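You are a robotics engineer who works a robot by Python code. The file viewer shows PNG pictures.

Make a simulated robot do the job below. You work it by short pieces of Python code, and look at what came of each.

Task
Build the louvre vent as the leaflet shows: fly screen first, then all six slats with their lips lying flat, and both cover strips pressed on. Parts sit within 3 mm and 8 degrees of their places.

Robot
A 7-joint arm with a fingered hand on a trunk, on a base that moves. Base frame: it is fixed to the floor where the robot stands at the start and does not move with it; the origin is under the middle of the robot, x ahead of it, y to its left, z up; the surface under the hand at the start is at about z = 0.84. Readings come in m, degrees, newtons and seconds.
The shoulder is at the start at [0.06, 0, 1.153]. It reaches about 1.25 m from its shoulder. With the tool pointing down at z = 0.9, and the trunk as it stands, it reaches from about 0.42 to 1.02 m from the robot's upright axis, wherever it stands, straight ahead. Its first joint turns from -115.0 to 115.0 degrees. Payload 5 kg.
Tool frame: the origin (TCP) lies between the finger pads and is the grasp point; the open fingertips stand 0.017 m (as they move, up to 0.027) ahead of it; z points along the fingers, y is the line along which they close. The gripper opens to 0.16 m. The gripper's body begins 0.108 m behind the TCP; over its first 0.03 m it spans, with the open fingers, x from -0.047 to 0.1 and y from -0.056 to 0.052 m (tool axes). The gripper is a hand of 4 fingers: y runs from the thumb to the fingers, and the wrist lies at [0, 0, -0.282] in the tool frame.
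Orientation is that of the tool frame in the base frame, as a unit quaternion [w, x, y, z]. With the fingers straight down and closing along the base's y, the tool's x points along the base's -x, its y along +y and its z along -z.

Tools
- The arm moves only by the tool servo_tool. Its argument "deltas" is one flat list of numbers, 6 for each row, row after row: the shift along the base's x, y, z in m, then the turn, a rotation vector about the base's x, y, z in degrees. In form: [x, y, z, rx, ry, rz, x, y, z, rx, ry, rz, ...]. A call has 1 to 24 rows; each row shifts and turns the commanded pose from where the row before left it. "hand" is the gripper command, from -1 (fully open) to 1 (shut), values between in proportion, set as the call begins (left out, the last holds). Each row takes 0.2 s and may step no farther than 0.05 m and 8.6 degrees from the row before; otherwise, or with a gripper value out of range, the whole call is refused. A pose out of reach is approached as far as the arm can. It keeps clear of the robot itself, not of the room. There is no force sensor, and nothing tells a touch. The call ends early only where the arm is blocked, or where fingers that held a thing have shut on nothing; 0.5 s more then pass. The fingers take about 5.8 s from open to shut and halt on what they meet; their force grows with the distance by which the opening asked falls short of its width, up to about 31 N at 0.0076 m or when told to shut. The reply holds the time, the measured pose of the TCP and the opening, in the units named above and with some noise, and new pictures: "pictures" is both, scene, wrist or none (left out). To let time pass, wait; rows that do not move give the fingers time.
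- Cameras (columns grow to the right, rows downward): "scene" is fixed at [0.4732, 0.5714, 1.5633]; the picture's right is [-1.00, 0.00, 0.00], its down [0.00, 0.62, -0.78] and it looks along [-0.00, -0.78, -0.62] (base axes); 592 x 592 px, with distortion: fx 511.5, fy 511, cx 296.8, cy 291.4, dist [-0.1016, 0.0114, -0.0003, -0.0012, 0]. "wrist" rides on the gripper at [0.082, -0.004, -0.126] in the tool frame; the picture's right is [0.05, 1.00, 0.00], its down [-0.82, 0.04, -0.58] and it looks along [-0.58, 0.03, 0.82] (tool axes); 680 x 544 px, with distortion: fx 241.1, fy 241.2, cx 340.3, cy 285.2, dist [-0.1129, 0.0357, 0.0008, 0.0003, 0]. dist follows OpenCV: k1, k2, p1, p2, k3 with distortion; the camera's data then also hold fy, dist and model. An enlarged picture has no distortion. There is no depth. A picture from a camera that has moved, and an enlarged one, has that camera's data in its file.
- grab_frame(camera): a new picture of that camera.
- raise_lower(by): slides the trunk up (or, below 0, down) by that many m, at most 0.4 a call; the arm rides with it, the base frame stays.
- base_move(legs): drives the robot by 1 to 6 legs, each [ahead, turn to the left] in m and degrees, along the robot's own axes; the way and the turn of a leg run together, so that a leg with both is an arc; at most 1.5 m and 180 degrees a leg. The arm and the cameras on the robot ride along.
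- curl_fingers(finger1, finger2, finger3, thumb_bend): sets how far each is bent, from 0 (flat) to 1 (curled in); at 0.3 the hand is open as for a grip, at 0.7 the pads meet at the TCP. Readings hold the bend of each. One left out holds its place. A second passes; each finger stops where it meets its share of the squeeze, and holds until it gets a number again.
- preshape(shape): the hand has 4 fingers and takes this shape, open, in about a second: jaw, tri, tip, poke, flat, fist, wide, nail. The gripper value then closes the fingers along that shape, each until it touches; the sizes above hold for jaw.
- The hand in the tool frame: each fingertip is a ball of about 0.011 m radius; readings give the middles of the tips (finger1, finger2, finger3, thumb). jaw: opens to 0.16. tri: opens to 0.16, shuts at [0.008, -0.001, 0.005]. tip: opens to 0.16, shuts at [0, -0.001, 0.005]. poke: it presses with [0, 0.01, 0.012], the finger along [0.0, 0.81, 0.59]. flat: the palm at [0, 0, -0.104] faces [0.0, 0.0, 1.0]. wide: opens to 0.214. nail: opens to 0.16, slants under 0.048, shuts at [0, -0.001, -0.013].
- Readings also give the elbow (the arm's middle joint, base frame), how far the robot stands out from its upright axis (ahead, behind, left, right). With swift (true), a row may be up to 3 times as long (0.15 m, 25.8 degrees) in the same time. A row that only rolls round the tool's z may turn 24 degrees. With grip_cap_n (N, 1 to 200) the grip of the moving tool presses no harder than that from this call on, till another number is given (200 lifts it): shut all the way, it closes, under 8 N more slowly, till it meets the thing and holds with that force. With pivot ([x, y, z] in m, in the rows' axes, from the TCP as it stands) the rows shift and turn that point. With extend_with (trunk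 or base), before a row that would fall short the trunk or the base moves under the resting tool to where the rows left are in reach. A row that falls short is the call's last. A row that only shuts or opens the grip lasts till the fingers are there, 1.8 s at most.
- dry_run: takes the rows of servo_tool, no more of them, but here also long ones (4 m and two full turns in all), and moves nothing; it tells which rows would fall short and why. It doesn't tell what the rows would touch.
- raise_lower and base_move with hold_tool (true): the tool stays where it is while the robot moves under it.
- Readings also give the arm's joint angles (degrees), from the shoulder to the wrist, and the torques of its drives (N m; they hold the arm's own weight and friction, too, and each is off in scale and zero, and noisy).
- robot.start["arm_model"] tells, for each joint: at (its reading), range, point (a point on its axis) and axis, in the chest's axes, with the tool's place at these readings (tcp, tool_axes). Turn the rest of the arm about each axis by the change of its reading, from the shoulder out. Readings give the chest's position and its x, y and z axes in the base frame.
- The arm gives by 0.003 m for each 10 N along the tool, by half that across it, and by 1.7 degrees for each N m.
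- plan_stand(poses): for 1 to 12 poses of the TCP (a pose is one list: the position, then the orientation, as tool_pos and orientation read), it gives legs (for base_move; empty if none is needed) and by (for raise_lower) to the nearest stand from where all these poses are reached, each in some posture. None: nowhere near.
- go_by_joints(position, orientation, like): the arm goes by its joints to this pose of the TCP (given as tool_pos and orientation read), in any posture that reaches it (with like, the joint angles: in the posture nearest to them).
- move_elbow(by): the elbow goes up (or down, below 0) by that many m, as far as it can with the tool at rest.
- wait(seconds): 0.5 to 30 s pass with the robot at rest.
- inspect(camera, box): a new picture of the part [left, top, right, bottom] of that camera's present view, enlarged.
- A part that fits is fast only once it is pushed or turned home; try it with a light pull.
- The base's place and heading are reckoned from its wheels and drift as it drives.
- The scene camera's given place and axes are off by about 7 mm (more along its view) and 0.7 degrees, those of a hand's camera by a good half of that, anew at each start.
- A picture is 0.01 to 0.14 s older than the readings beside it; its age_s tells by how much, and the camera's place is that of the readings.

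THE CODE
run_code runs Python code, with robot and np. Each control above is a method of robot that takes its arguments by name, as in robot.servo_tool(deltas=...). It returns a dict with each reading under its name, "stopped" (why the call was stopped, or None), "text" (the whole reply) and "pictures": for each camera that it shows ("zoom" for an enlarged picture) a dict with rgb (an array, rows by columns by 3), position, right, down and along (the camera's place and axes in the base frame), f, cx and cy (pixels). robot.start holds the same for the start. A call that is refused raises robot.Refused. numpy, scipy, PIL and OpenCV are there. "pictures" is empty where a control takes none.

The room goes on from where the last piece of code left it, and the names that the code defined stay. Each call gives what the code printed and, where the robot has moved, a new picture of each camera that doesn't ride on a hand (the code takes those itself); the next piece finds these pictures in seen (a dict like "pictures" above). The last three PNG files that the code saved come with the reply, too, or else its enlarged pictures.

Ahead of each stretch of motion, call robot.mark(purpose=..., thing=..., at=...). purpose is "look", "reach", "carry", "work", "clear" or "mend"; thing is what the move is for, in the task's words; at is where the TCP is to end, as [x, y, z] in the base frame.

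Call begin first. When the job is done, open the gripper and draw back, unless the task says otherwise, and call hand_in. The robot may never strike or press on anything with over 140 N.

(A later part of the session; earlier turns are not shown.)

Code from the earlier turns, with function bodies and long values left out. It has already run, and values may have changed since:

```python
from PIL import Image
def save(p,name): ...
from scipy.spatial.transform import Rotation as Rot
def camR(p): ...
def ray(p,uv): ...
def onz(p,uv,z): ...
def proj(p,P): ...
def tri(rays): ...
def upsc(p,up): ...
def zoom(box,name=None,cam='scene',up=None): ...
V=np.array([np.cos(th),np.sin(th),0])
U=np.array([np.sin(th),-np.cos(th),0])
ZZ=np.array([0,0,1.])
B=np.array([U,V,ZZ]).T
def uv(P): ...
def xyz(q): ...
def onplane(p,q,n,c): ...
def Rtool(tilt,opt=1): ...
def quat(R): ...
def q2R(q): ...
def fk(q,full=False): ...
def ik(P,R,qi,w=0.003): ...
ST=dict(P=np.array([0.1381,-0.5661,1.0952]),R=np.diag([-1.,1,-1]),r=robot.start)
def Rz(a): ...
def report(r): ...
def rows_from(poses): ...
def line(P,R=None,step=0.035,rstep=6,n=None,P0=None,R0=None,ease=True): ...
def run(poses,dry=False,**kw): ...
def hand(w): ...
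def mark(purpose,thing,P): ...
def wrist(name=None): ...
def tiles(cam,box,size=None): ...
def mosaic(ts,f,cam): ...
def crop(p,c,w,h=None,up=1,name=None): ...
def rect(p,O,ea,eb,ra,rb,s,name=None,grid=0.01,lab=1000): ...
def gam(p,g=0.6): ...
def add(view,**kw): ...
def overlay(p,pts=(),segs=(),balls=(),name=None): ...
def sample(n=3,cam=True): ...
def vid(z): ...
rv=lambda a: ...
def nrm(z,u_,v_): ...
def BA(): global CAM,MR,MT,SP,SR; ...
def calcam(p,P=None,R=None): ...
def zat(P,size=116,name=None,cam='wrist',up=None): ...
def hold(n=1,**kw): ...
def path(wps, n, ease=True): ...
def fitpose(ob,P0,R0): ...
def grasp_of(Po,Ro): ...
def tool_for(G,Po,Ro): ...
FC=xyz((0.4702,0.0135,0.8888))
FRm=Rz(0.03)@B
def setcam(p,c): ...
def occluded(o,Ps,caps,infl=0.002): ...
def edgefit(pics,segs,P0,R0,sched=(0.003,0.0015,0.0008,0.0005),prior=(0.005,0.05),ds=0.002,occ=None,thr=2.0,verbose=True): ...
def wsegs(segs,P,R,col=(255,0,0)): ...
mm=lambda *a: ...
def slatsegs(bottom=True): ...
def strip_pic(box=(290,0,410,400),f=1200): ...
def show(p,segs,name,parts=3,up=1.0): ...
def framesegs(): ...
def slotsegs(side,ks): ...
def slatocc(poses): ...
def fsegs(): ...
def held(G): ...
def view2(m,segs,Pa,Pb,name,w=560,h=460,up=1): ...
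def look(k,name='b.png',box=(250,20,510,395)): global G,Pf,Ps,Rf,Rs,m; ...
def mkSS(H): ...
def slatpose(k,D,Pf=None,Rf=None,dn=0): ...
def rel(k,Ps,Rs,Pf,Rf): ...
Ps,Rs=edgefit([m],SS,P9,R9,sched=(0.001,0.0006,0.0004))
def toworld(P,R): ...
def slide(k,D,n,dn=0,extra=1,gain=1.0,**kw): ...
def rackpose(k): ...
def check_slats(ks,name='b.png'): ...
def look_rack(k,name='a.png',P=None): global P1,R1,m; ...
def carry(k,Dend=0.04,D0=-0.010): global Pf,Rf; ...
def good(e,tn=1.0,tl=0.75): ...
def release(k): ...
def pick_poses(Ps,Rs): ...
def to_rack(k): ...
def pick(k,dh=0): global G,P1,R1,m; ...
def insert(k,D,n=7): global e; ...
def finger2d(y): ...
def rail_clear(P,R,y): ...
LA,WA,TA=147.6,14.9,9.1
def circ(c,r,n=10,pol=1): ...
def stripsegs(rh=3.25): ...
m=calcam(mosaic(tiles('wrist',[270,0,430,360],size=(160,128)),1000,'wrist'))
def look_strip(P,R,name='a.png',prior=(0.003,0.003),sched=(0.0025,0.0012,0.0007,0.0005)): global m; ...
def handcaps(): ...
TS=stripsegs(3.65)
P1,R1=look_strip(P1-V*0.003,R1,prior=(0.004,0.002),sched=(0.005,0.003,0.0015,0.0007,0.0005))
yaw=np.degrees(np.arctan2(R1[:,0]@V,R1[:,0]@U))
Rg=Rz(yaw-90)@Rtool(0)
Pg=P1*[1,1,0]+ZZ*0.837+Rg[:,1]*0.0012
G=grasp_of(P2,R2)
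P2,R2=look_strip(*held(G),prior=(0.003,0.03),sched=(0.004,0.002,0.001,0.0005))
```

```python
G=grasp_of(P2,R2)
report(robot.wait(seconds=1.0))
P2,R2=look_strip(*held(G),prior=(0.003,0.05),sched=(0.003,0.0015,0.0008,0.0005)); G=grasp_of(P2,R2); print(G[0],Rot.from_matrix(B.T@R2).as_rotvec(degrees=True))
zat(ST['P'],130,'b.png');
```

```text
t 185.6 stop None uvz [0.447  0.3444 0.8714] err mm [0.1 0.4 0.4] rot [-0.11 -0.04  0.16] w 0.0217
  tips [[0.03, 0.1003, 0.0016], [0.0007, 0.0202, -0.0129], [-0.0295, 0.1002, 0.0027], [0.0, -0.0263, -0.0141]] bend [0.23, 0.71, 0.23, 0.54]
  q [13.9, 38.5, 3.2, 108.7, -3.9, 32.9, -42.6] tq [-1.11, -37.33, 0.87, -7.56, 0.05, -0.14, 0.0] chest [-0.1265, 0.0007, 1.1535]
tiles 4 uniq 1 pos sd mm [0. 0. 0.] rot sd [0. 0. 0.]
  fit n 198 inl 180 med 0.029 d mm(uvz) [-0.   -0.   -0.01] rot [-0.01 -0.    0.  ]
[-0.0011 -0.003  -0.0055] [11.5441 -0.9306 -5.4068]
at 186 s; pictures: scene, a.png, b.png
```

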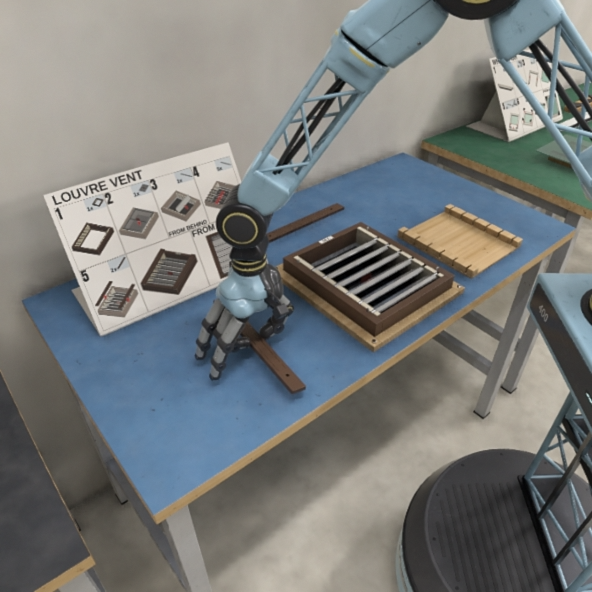

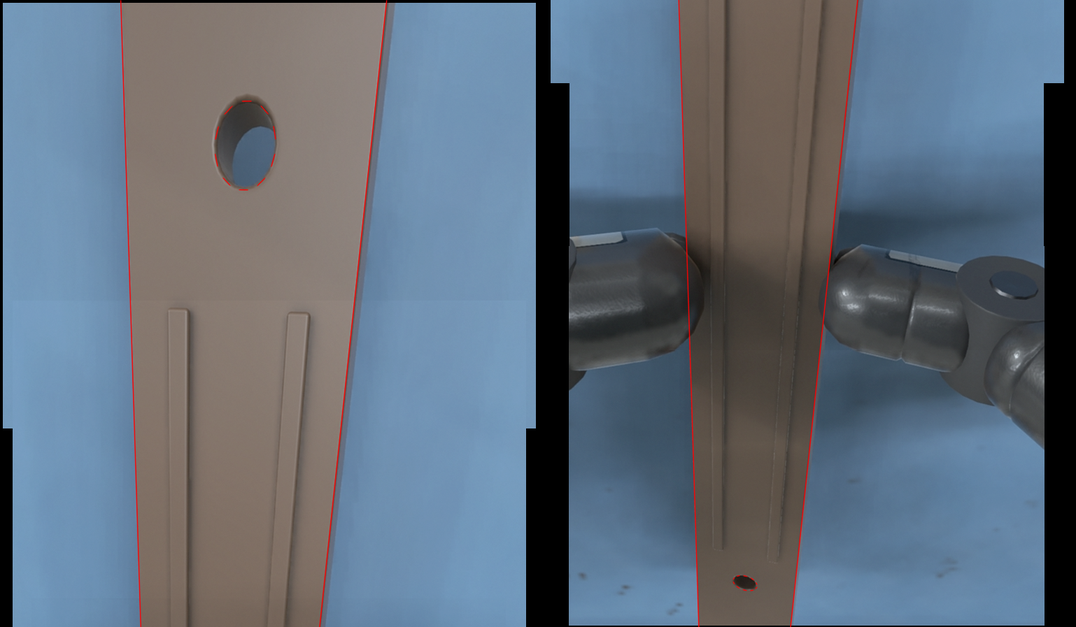

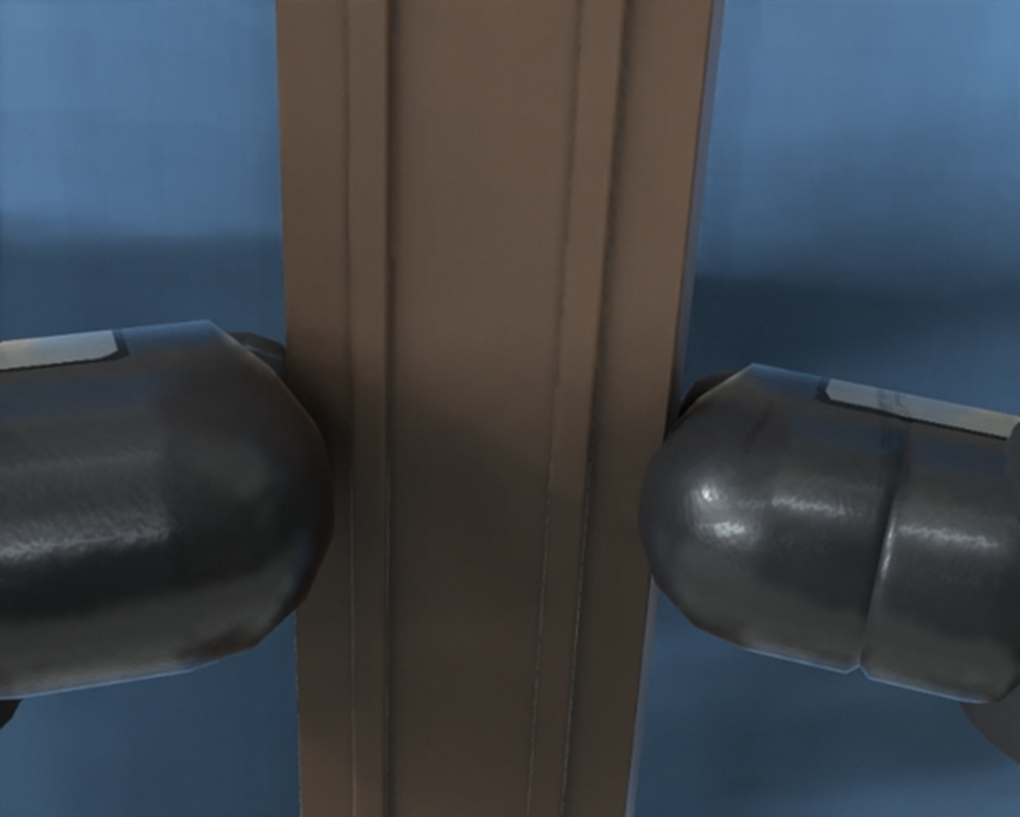

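```python
PF0=FC+xyz(mm(0,-1.0,0)); RF0=Rz(-0.2)@FRm; Pf,Rf=PF0,RF0
def strippose(side,h,Pf,Rf,flip=0): return Pf+Rf@np.array([0,side*0.1129,TA/1000+h]),Rf@Rz(flip)
T=tool_for(G,*strippose(1,0.026,Pf,Rf)); T2=tool_for(G,*strippose(1,0.016,Pf,Rf))
mark('carry','cover strip 1',tool_for(G,*strippose(1,0.002,Pf,Rf))[0])
w1=ST['P']*0.8+T[0]*0.2; w1[2]=T[0][2]
ps=path([(w1,rv(0.25*Rot.from_matrix(T[1]@ST['R'].T).as_rotvec())@ST['R']),T],17)+line(*T2,P0=T[0],R0=T[1],n=3)+[T2]
r=run(ps)
def boxocc(boxes):
    def occ(o,X):
        out=np.zeros(len(X),bool)
        for P,R,lo,hi in boxes:
            a=R.T@(o-P); d=(X-P)@R-a; t1=(lo-a)/d; t2=(hi-a)/d; tn=np.minimum(t1,t2).max(1); tf=np.maximum(t1,t2).min(1); out|=(tn<tf)&(tn<1.0)
        return out
    return occ
def fsegs2():
    S=framesegs()
    for e in (-1,1):
        for a,b in [(-125,-30),(30,125)]: S.append((mm(e*147.5,a,0),mm(e*147.5,b,0),None))
    for k in range(6):
        P,R=slatpose(k,0.04985,np.zeros(3),np.eye(3),dn=-0.0004)
    return S
def look2(side,flip=0,box=(60,0,440,420),done=()):
    global m,Ps,Rs,Pf,Rf,G
    m=calcam(mosaic(tiles('wrist',list(box),size=(150,120)),1000,'wrist'))
    Ps,Rs=edgefit([m],TS,*held(G),prior=(0.002,0.02),sched=(0.0015,0.0008,0.0005)); G=grasp_of(Ps,Rs)
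    bx=[(Ps,Rs,mm(-149,-16,-10),mm(149,16,1))]+[(*strippose(s,0,Pf,Rf),mm(-149,-16,-10),mm(149,16,1)) for s in done]
    Pf,Rf=edgefit([m],fsegs2(),Pf,Rf,occ=boxocc(bx),prior=(0.003,0.005))
    out=[Rf.T@(Ps+Rs@Rz(flip)@mm(e*110,0,-TA)-Pf)*1000-np.array([e*110,side*112.9,0]) for e in (-1,1)]
    print('  hole bottoms vs pins (u,v,z): near',np.round(out[0],2),'far',np.round(out[1],2),'rot',np.round(Rot.from_matrix(Rf.T@Rs@Rz(flip)).as_rotvec(degrees=True),2))
    pins=sum([circ(mm(e*110,side*112.9,7.9),0.0017) for e in (-1,1)],[])
    show(m,wsegs(TS,Ps,Rs)+wsegs(fsegs2()+pins,Pf,Rf,(0,220,0)),'a.png',parts=1,up=0.6); return out
e=look2(1); zat(FC+V*0.113,150,'b.png',cam='scene');
```

```text
t 189.8 stop None uvz [0.4697 0.1279 0.9084] err mm [0.3 0.7 0.5] rot [-0.08  0.11  0.08] w 0.0217
  tips [[0.03, 0.1003, 0.0016], [0.0007, 0.0202, -0.0129], [-0.0295, 0.1002, 0.0027], [0.0, -0.0263, -0.0141]] bend [0.23, 0.71, 0.23, 0.54]
  q [22.6, 31.0, -3.7, 118.3, -14.4, 36.8, -53.7] tq [-0.52, -33.5, -2.23, -6.3, -0.26, 0.35, 0.05] chest [-0.1264, 0.0008, 1.1535]
tiles 12 uniq 1 pos sd mm [0. 0. 0.] rot sd [0. 0. 0.]
  fit n 220 inl 192 med 0.046 d mm(uvz) [0.21 0.13 0.46] rot [ 0.25  0.28 -0.1 ]
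  fit n 164 inl 152 med 0.057 d mm(uvz) [-0.92 -1.58 -1.53] rot [ 0.13  0.27 -0.55]
  hole bottoms vs pins (u,v,z): near [-0.11  0.93 17.74] far [-0.11  2.66 17.72] rot [0.12 0.01 0.45]
at 190 s; pictures: scene, a.png, b.png
```

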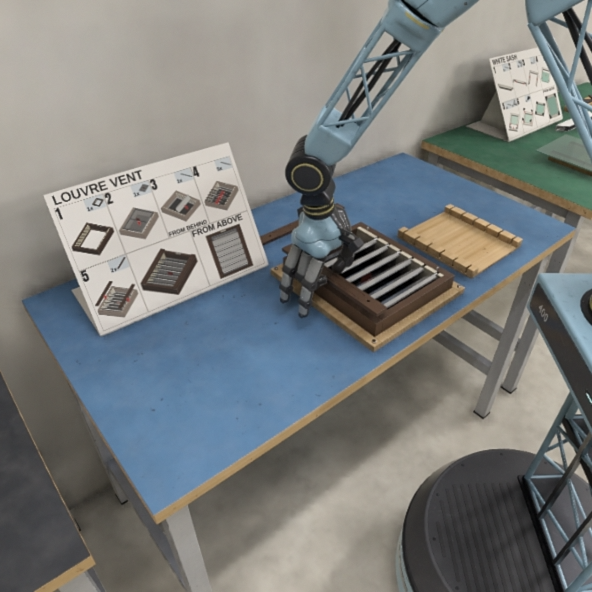

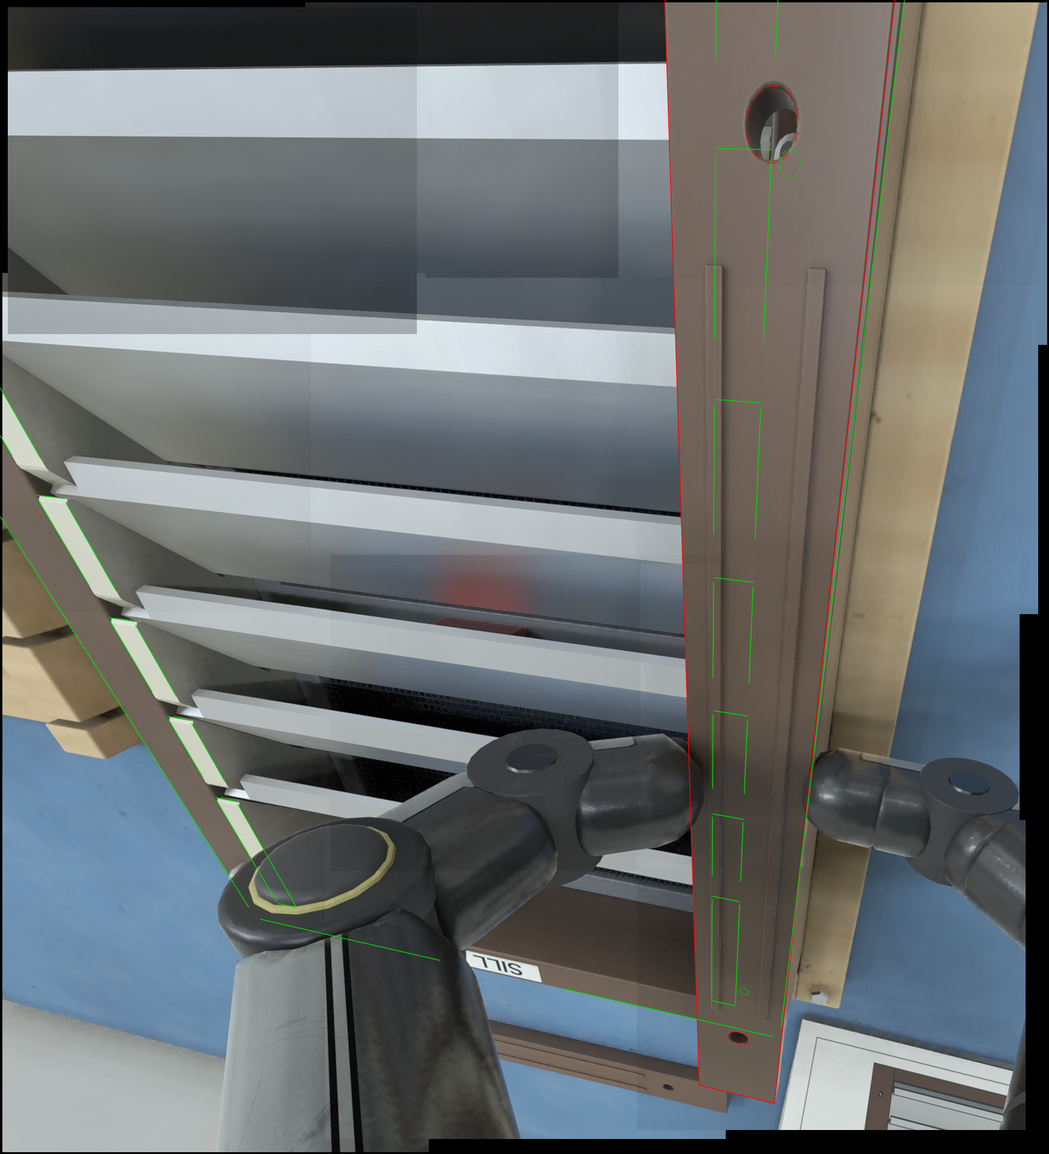

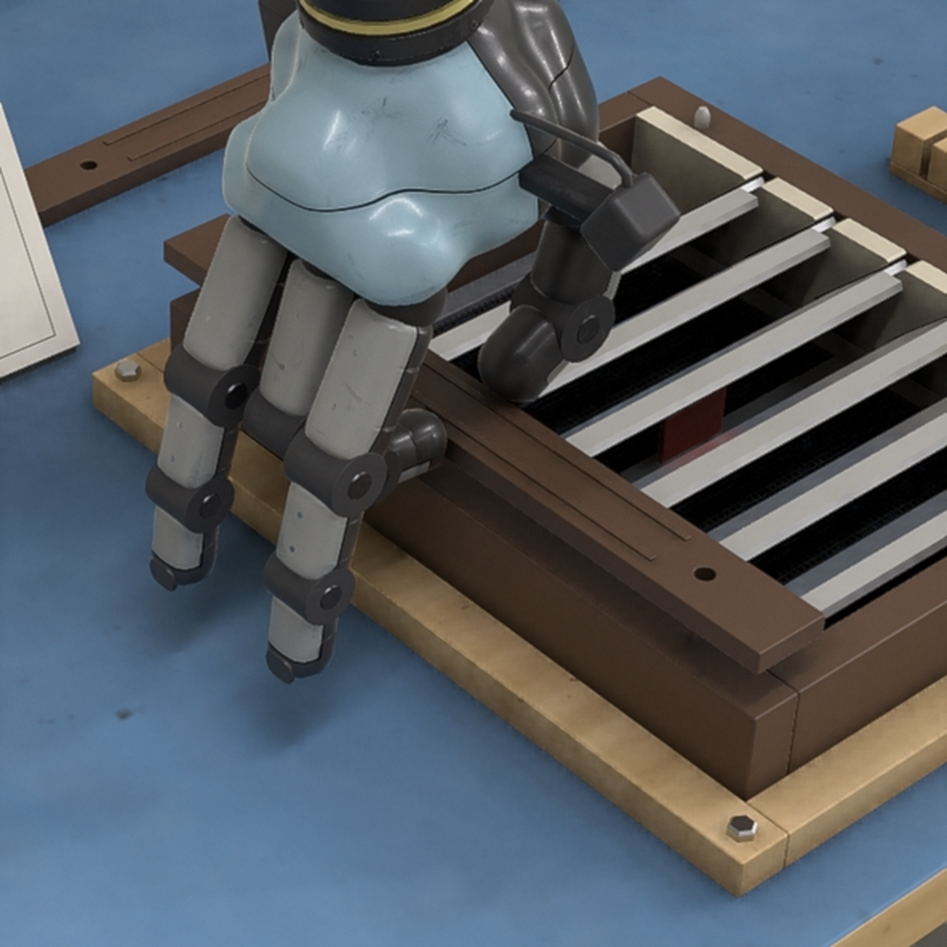

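```python
def fsegs2(side=0):
    S=[s for s in framesegs() if not (abs(s[0][1]-side*0.1276)<1e-6)]
    for e in (-1,1):
        for a,b in [(-125,-30),(30,125)]: S.append((mm(e*147.5,a,0),mm(e*147.5,b,0),None))
    for k in range(6):
        P,R=slatpose(k,0.04985,np.zeros(3),np.eye(3),dn=-0.0004)
        for a,b in [(-95,0),(0,95)]: S.append((P+R@mm(1.5,a,-.2),P+R@mm(1.5,b,-.2),None))
    return S
bx=[(Ps,Rs,mm(-149,-16,-10),mm(149,16,1))]
Pf2,Rf2=edgefit([m],fsegs2(1),PF0,RF0,occ=boxocc(bx),prior=(0.003,0.005))
def relS(side,Ps,Rs,Pf,Rf,flip=0):
    out=[Rf.T@(Ps+Rs@Rz(flip)@mm(e*110,0,-TA)-Pf)*1000-np.array([e*110,side*112.9,0]) for e in (-1,1)]
    print('  hole bottoms vs pins (u,v,z): near',np.round(out[0],2),'far',np.round(out[1],2),'rot',np.round(Rot.from_matrix(Rf.T@Rs@Rz(flip)).as_rotvec(degrees=True),2)); return out
relS(1,Ps,Rs,Pf2,Rf2)
pins=sum([circ(mm(e*110,112.9,7.9),0.0017) for e in (-1,1)],[])
q=dict(m); q['rgb']=overlay(gam(m,.7),segs=wsegs(TS,Ps,Rs)+wsegs(fsegs2()+pins,Pf2,Rf2,(0,220,0)))
crop(q,proj(m,Ps+Rs@mm(-105,5,0)),520,400,up=2,name='a.png')
Pf,Rf=Pf2,Rf2; Pw,Rw=toworld(Ps,Rs)
TB=TS+[(mm(-LA,WA,-TA),mm(LA,WA,-TA)),(mm(-LA,-WA,-TA),mm(-LA,WA,-TA))]
ims=[overlay(gam(zat(Pw+Rw@mm(e*130,0,-10),45,cam='scene',up=1),.7),segs=wsegs(TB,Pw,Rw)+wsegs(fsegs2()[:50],FC,FRm,(0,220,0))) for e in (1,-1)]
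Image.fromarray(np.hstack(ims)).save('b.png')
```

```text
fit n 387 inl 351 med 0.018 d mm(uvz) [-1.72 -0.54 -0.81] rot [ 0.18  0.04 -0.18]
  hole bottoms vs pins (u,v,z): near [ 1.5   0.62 17.36] far [ 1.5   0.93 16.46] rot [0.06 0.23 0.08]
at 190 s; pictures: a.png, b.png
```

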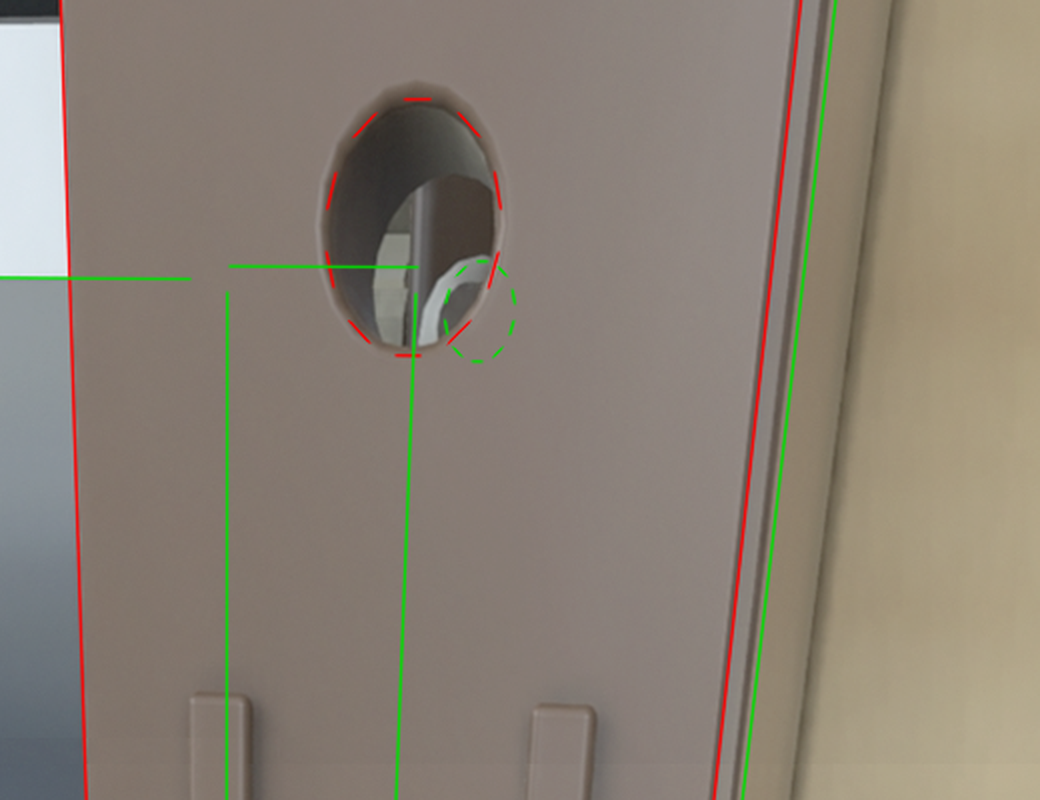

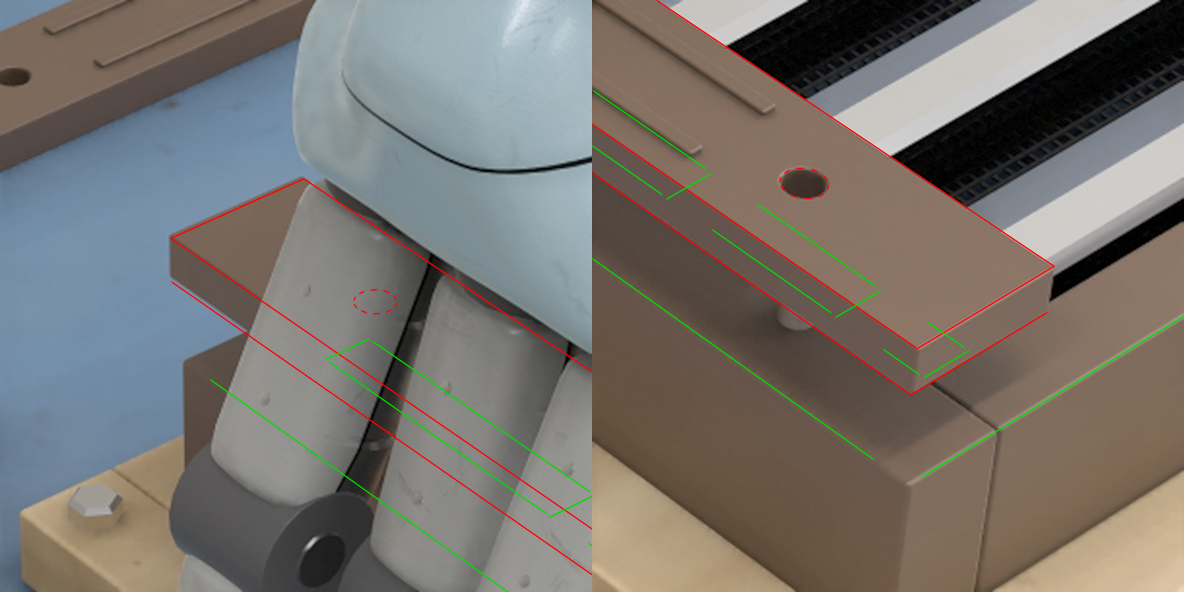

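```python
def look2(side,flip=0,box=(60,0,440,420),done=()):
    global m,Ps,Rs,Pf,Rf,G
    m=calcam(mosaic(tiles('wrist',list(box),size=(150,120)),1000,'wrist'))
    Ps,Rs=edgefit([m],TS,*held(G),prior=(0.002,0.02),sched=(0.0015,0.0008,0.0005)); G=grasp_of(Ps,Rs)
    bx=[(Ps,Rs,mm(-149,-16,-10),mm(149,16,1))]+[(*strippose(s,0,Pf,Rf),mm(-149,-16,-10),mm(149,16,1)) for s in done]
    Pf,Rf=edgefit([m],fsegs2(side),Pf,Rf,occ=boxocc(bx),prior=(0.003,0.005))
    out=relS(side,Ps,Rs,Pf,Rf,flip)
    pins=sum([circ(mm(e*110,side*112.9,7.9),0.0016) for e in (-1,1)],[])
    q=dict(m); q['rgb']=overlay(gam(m,.7),segs=wsegs(TS,Ps,Rs)+wsegs(pins,Pf,Rf,(0,220,0)))
    hs=sorted([Ps+Rs@mm(e*110,0,0) for e in (-1,1)],key=lambda P:np.linalg.norm(P-m['position']))
    Image.fromarray(np.hstack([crop(q,proj(m,hs[0]),250,250,up=2)['rgb'],crop(q,proj(m,hs[1]),250,250,up=2)['rgb']])).save('a.png')
    Pw,Rw=toworld(Ps,Rs@Rz(flip))
    ims=[overlay(gam(zat(Pw+Rw@mm(e*130,0,-10),45,cam='scene',up=1),.7),segs=wsegs(TS,Pw,Rw)) for e in (1,-1)]
    Image.fromarray(np.hstack(ims)).save('b.png'); return out
T=tool_for(G,*strippose(1,0.0092,Pf+U*0.0005,Rf))
run(line(*T,n=3)+[T])
e=look2(1)
```

```text
t 190.7 stop None uvz [0.4682 0.1262 0.9012] err mm [-0.2 -0.4  1. ] rot [-0.01  0.09  0.24] w 0.0217
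  tips [[0.03, 0.1003, 0.0016], [0.0007, 0.0202, -0.0129], [-0.0295, 0.1002, 0.0027], [0.0, -0.0263, -0.0141]] bend [0.23, 0.71, 0.23, 0.54]
  q [22.6, 31.7, -3.8, 118.6, -14.6, 35.8, -53.4] tq [-1.01, -33.54, -1.23, -6.58, -0.26, 0.37, 0.08] chest [-0.1264, 0.0006, 1.1535]
tiles 12 uniq 1 pos sd mm [0. 0. 0.] rot sd [0. 0. 0.]
  fit n 224 inl 200 med 0.038 d mm(uvz) [-0.02 -0.   -0.04] rot [-0.34 -0.04 -0.  ]
  fit n 372 inl 332 med 0.02 d mm(uvz) [-0.25  0.73  0.83] rot [-0.11 -0.18 -0.08]
  hole bottoms vs pins (u,v,z): near [ 0.6  -0.95  8.81] far [ 0.6  -0.64  8.26] rot [-0.23  0.14  0.08]
at 191 s; pictures: scene, a.png, b.png
```

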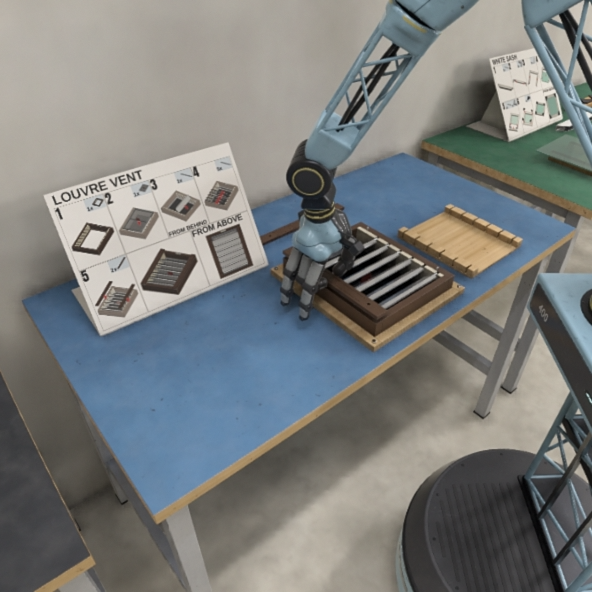

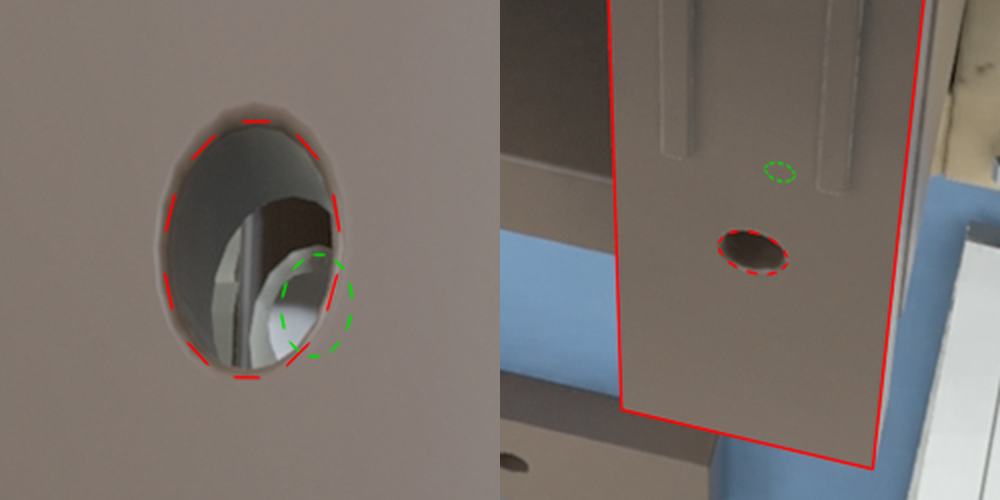

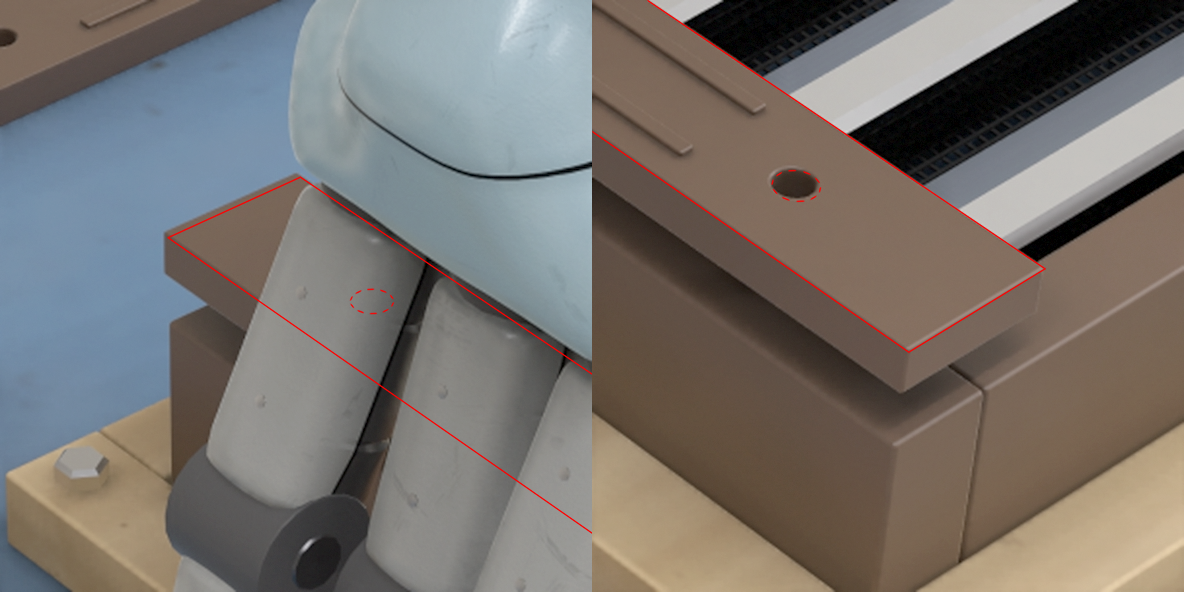

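```python
run(line(ST['P']-ZZ*0.0055+V*0.0004,n=4))
e=look2(1)
```

```text
t 191.7 stop None uvz [0.4679 0.1256 0.8956] err mm [-0.5 -1.3  0.9] rot [-0.01  0.36  0.32] w 0.0217
  tips [[0.03, 0.1003, 0.0016], [0.0007, 0.0202, -0.0129], [-0.0295, 0.1002, 0.0027], [0.0, -0.0263, -0.0141]] bend [0.23, 0.71, 0.23, 0.54]
  q [22.4, 32.2, -3.9, 118.6, -14.6, 35.3, -53.2] tq [-1.16, -33.51, -2.08, -6.17, -0.15, 0.3, 0.06] chest [-0.1264, 0.0006, 1.1535]
tiles 12 uniq 1 pos sd mm [0. 0. 0.] rot sd [0. 0. 0.]
  fit n 226 inl 192 med 0.05 d mm(uvz) [-0.26  0.01  0.18] rot [ 0.57 -0.54 -0.03]
  fit n 363 inl 323 med 0.018 d mm(uvz) [ 0.49 -0.08 -0.61] rot [ 0.02 -0.02  0.02]
  hole bottoms vs pins (u,v,z): near [-0.05 -0.28  3.07] far [-0.05 -0.17  4.51] rot [ 0.32 -0.37  0.03]
at 192 s; pictures: scene, a.png, b.png
```

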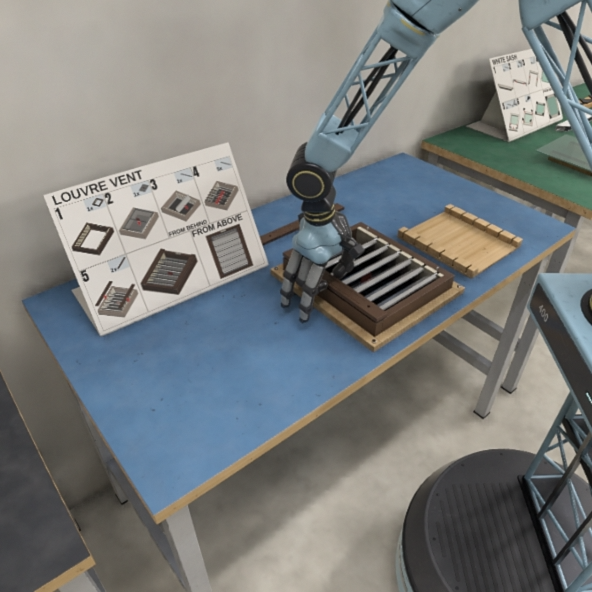

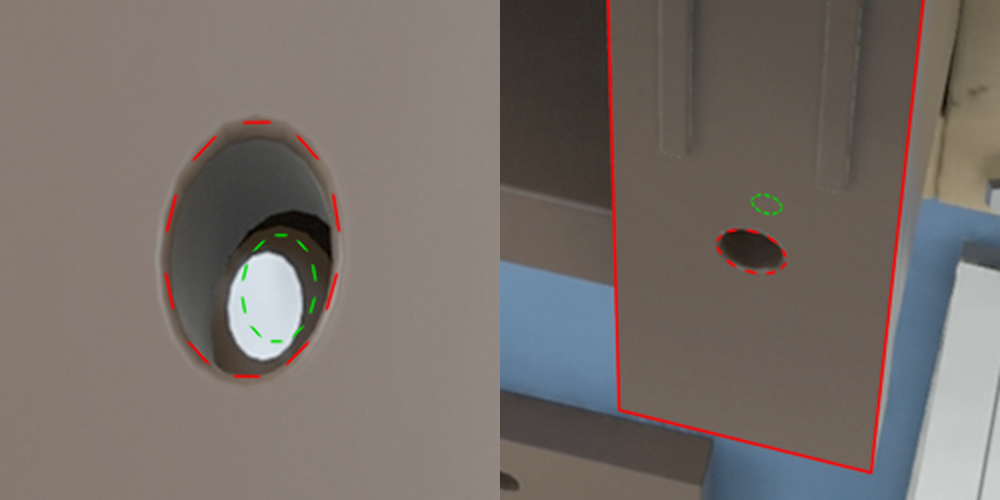

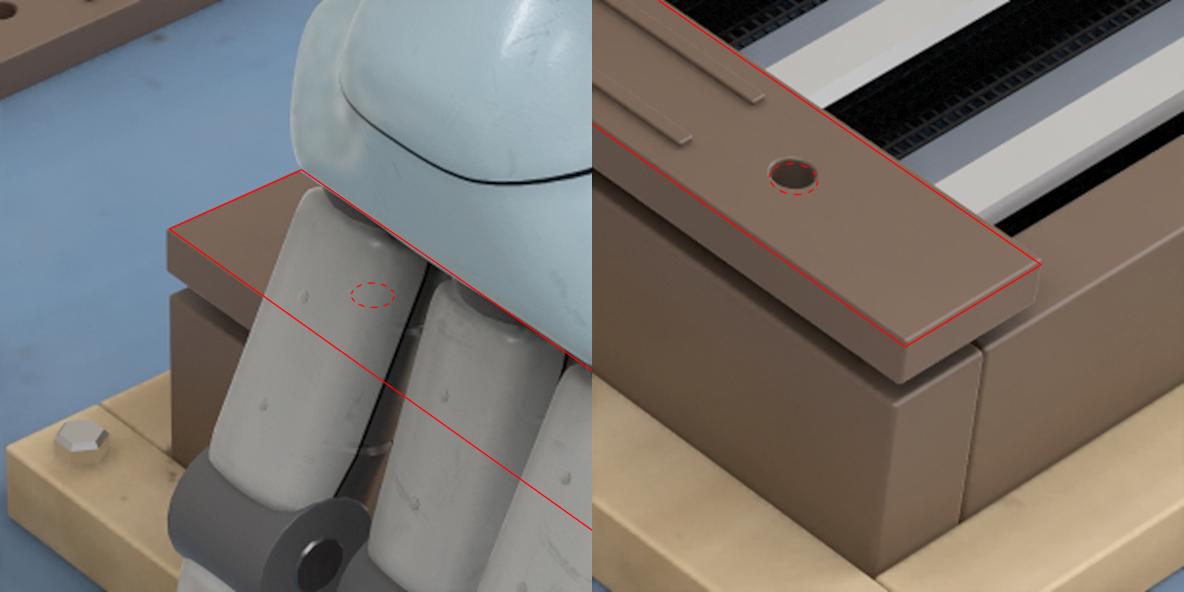

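```python
run(line(ST['P']-ZZ*0.004,n=3))
e=look2(1)
```

```text
t 192.6 stop None uvz [0.4689 0.1262 0.8926] err mm [ 0.4 -0.8  1.9] rot [-0.06  0.21  0.33] w 0.0218
  tips [[0.03, 0.1003, 0.0016], [0.0007, 0.0202, -0.0129], [-0.0295, 0.1002, 0.0027], [0.0, -0.0263, -0.0141]] bend [0.23, 0.71, 0.23, 0.54]
  q [22.4, 32.6, -3.9, 118.6, -14.7, 34.9, -53.1] tq [-1.04, -32.23, -1.77, -6.28, -0.06, 0.33, 0.1] chest [-0.1266, 0.0007, 1.1536]
tiles 12 uniq 1 pos sd mm [0. 0. 0.] rot sd [0. 0. 0.]
  fit n 226 inl 205 med 0.033 d mm(uvz) [-0.07 -0.09  0.26] rot [ 0.32  0.28 -0.04]
  fit n 353 inl 309 med 0.021 d mm(uvz) [-0.17  0.06 -0.55] rot [-0.03  0.04 -0.01]
  hole bottoms vs pins (u,v,z): near [-0.03 -0.33  0.39] far [-0.03 -0.34  0.92] rot [ 0.67 -0.14 -0.  ]
at 193 s; pictures: scene, a.png, b.png
```

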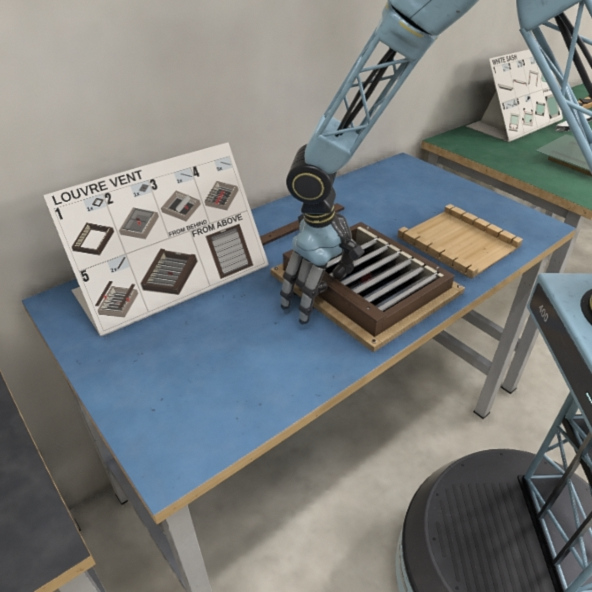

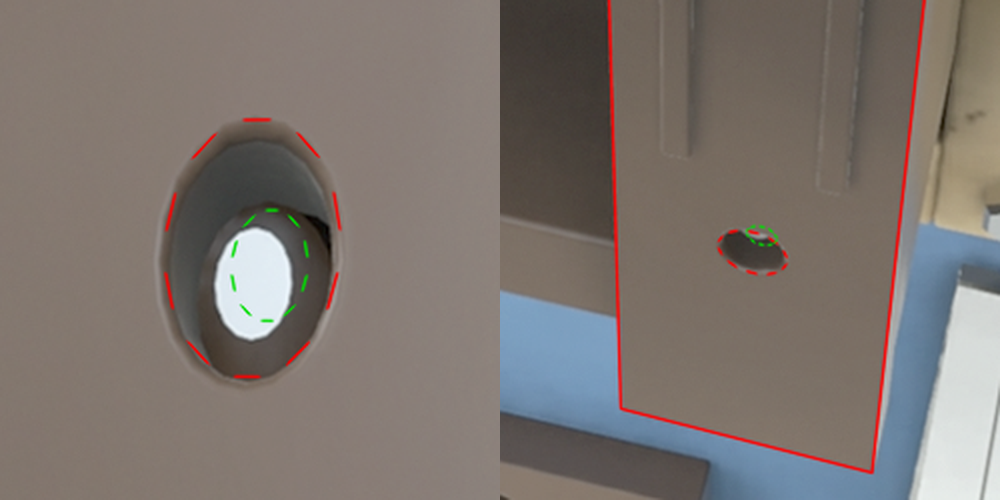

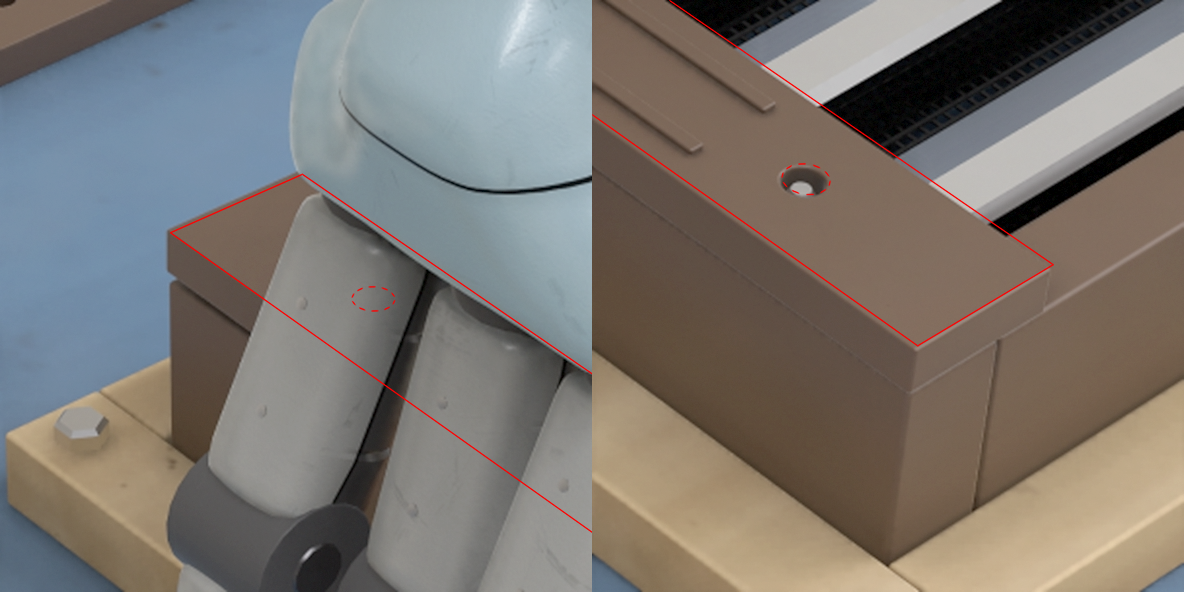

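```python
mark('work','cover strip 1',ST['P']-ZZ*0.004)
Pseat=ST['P'].copy()
run(line(ST['P']-ZZ*0.004,n=5),grip_cap_n=14)
e=look2(1)
```

```text
t 193.6 stop None uvz [0.4696 0.1266 0.8909] err mm [ 1.2 -0.4  4.2] rot [-0.16  0.16  0.34] w 0.0214
  tips [[0.0308, 0.0951, 0.0038], [0.0007, 0.0202, -0.0129], [-0.0305, 0.0946, 0.0041], [0.0, -0.0263, -0.0141]] bend [0.26, 0.71, 0.27, 0.54]
  q [22.3, 32.8, -4.0, 118.5, -14.8, 34.9, -53.0] tq [-1.03, -27.17, -1.02, -5.24, 0.21, -0.82, 0.09] chest [-0.127, 0.0008, 1.1537]
tiles 12 uniq 1 pos sd mm [0. 0. 0.] rot sd [0. 0. 0.]
  fit n 221 inl 193 med 0.041 d mm(uvz) [ 0.06 -0.01 -0.03] rot [-0.63  0.29  0.01]
  fit n 285 inl 260 med 0.015 d mm(uvz) [-0.38 -9.66 -3.4 ] rot [ 0.1   0.02 -0.02]
  hole bottoms vs pins (u,v,z): near [0.25 9.18 0.05] far [ 0.25  9.25 -0.42] rot [-0.05  0.12  0.02]
at 194 s; pictures: scene, a.png, b.png
```

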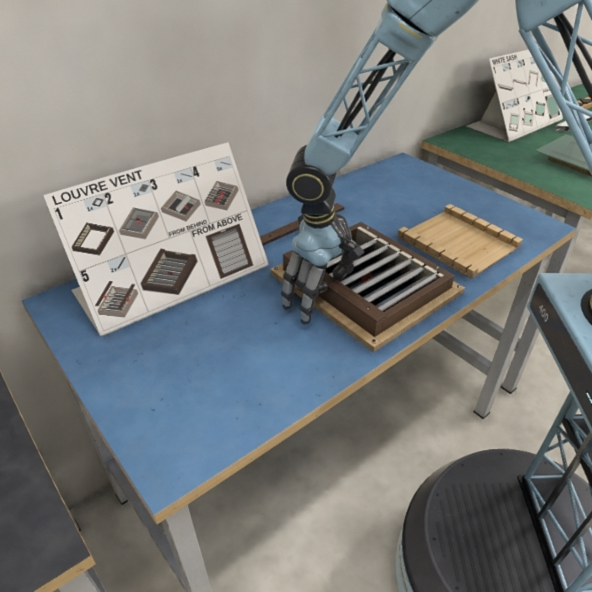

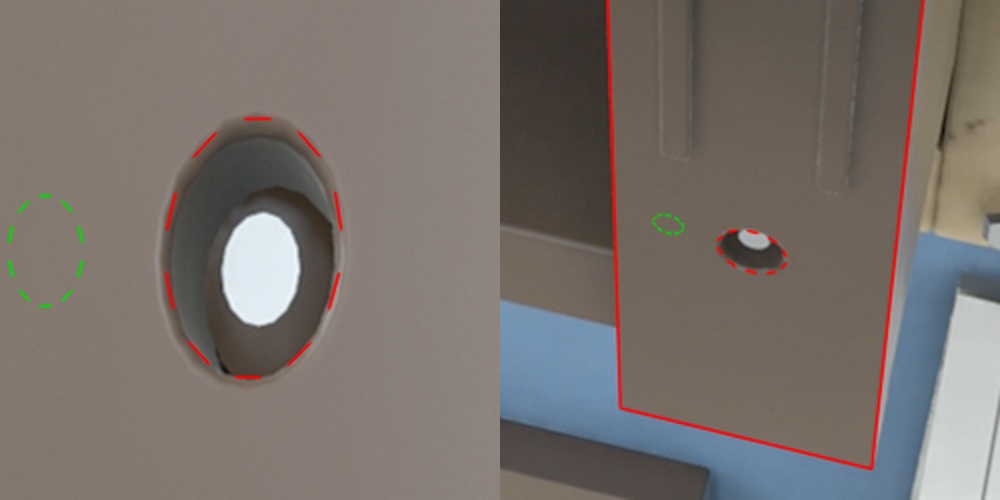

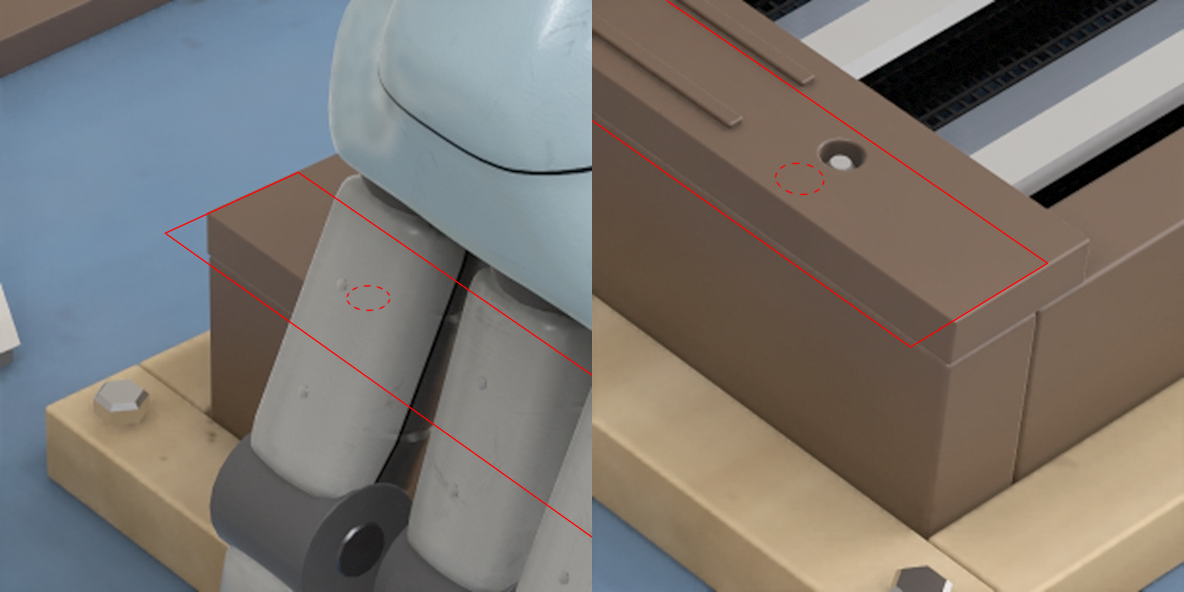

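```python
def ends(side,name='b.png'):
    Pw,Rw=strippose(side,0,FC,FRm)
    ims=[overlay(gam(zat(Pw+Rw@mm(e*130,0,-10),45,cam='scene',up=1),.7),segs=wsegs(TS,Pw,Rw)) for e in (1,-1)]
    Image.fromarray(np.hstack(ims)).save(name)
mark('work','cover strip 1',ST['P']+ZZ*0.007)
run(line(ST['P']+ZZ*0.007,n=5))
ends(1); zat(ST['P'],130,'a.png');
```

```text
t 194.8 stop None uvz [0.4693 0.1263 0.893 ] err mm [ 0.9 -0.7 -0.7] rot [-0.12  0.29  0.17] w 0.0194
  tips [[0.0295, 0.0953, 0.0046], [0.0, 0.0198, -0.011], [-0.0305, 0.0946, 0.0041], [-0.0005, -0.0252, -0.0129]] bend [0.27, 0.71, 0.27, 0.54]
  q [22.4, 32.5, -3.9, 118.6, -14.8, 35.0, -53.1] tq [-1.14, -35.06, 1.19, -6.21, 0.22, 1.02, -0.04] chest [-0.1264, 0.0004, 1.1534]
at 195 s; pictures: scene, b.png, a.png
```

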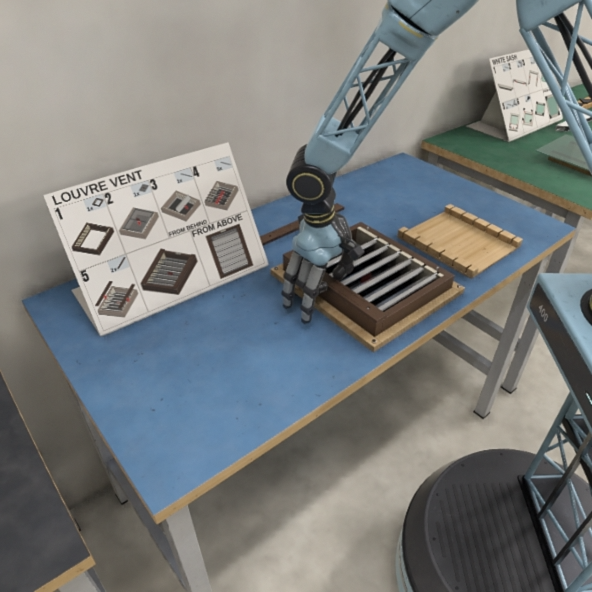

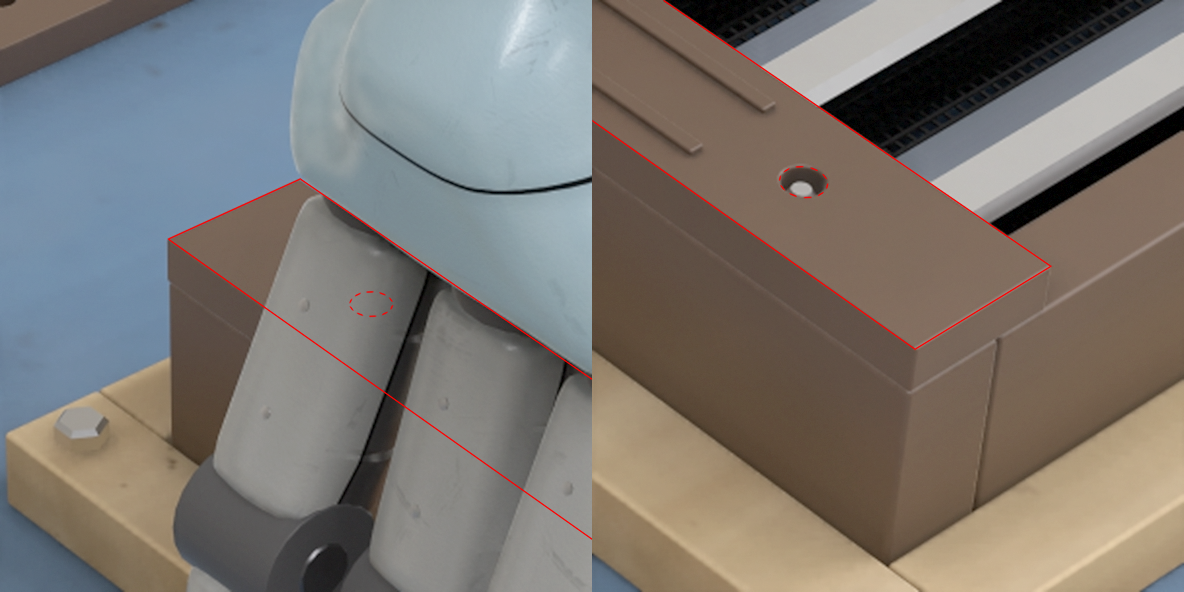

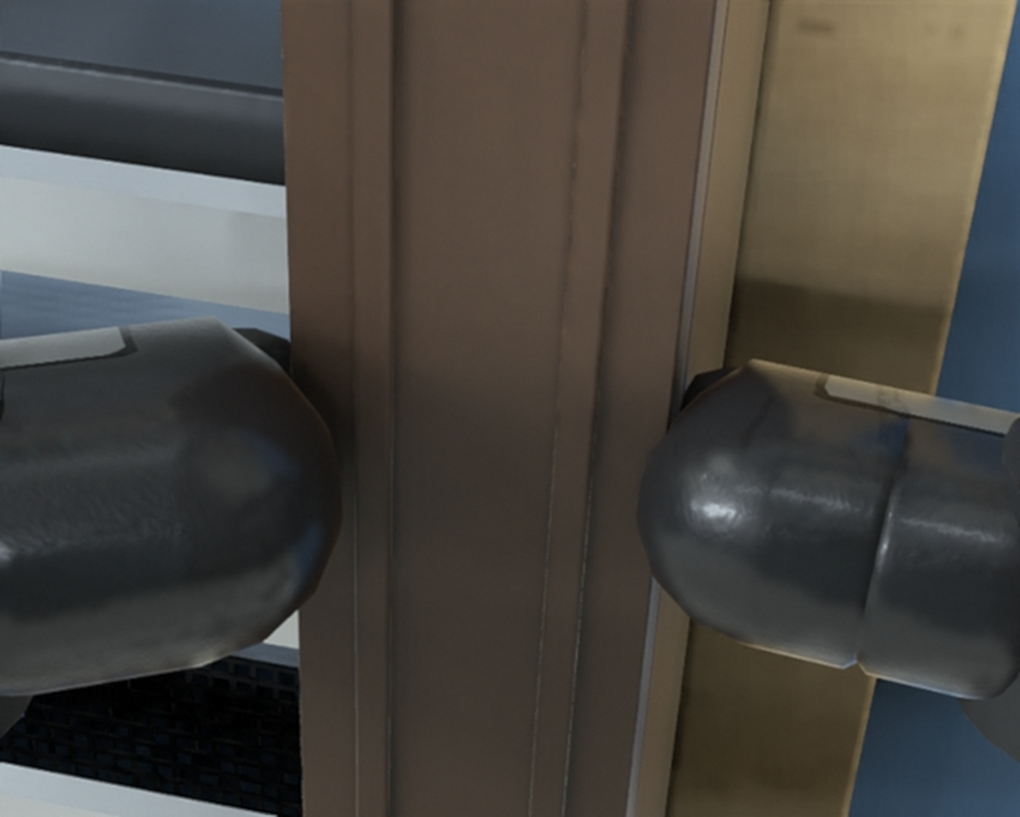

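```python
r=run(line(ST['P']+ZZ*0.002,n=2))
ends(1); zat(ST['P'],130,'a.png');
```

```text
t 195.6 stop None uvz [0.4683 0.1266 0.8972] err mm [-0.1 -0.3  1.5] rot [0.09 0.16 0.44] w 0.0187
  tips [[0.0295, 0.0953, 0.0046], [0.0, 0.0198, -0.011], [-0.0305, 0.0946, 0.0041], [-0.0005, -0.0252, -0.0129]] bend [0.27, 0.71, 0.27, 0.55]
  q [22.5, 32.1, -3.8, 118.6, -14.6, 35.3, -53.3] tq [-1.03, -32.45, -1.36, -6.33, -0.08, 0.28, 0.1] chest [-0.1269, 0.0008, 1.1537]
at 196 s; pictures: scene, b.png, a.png
```

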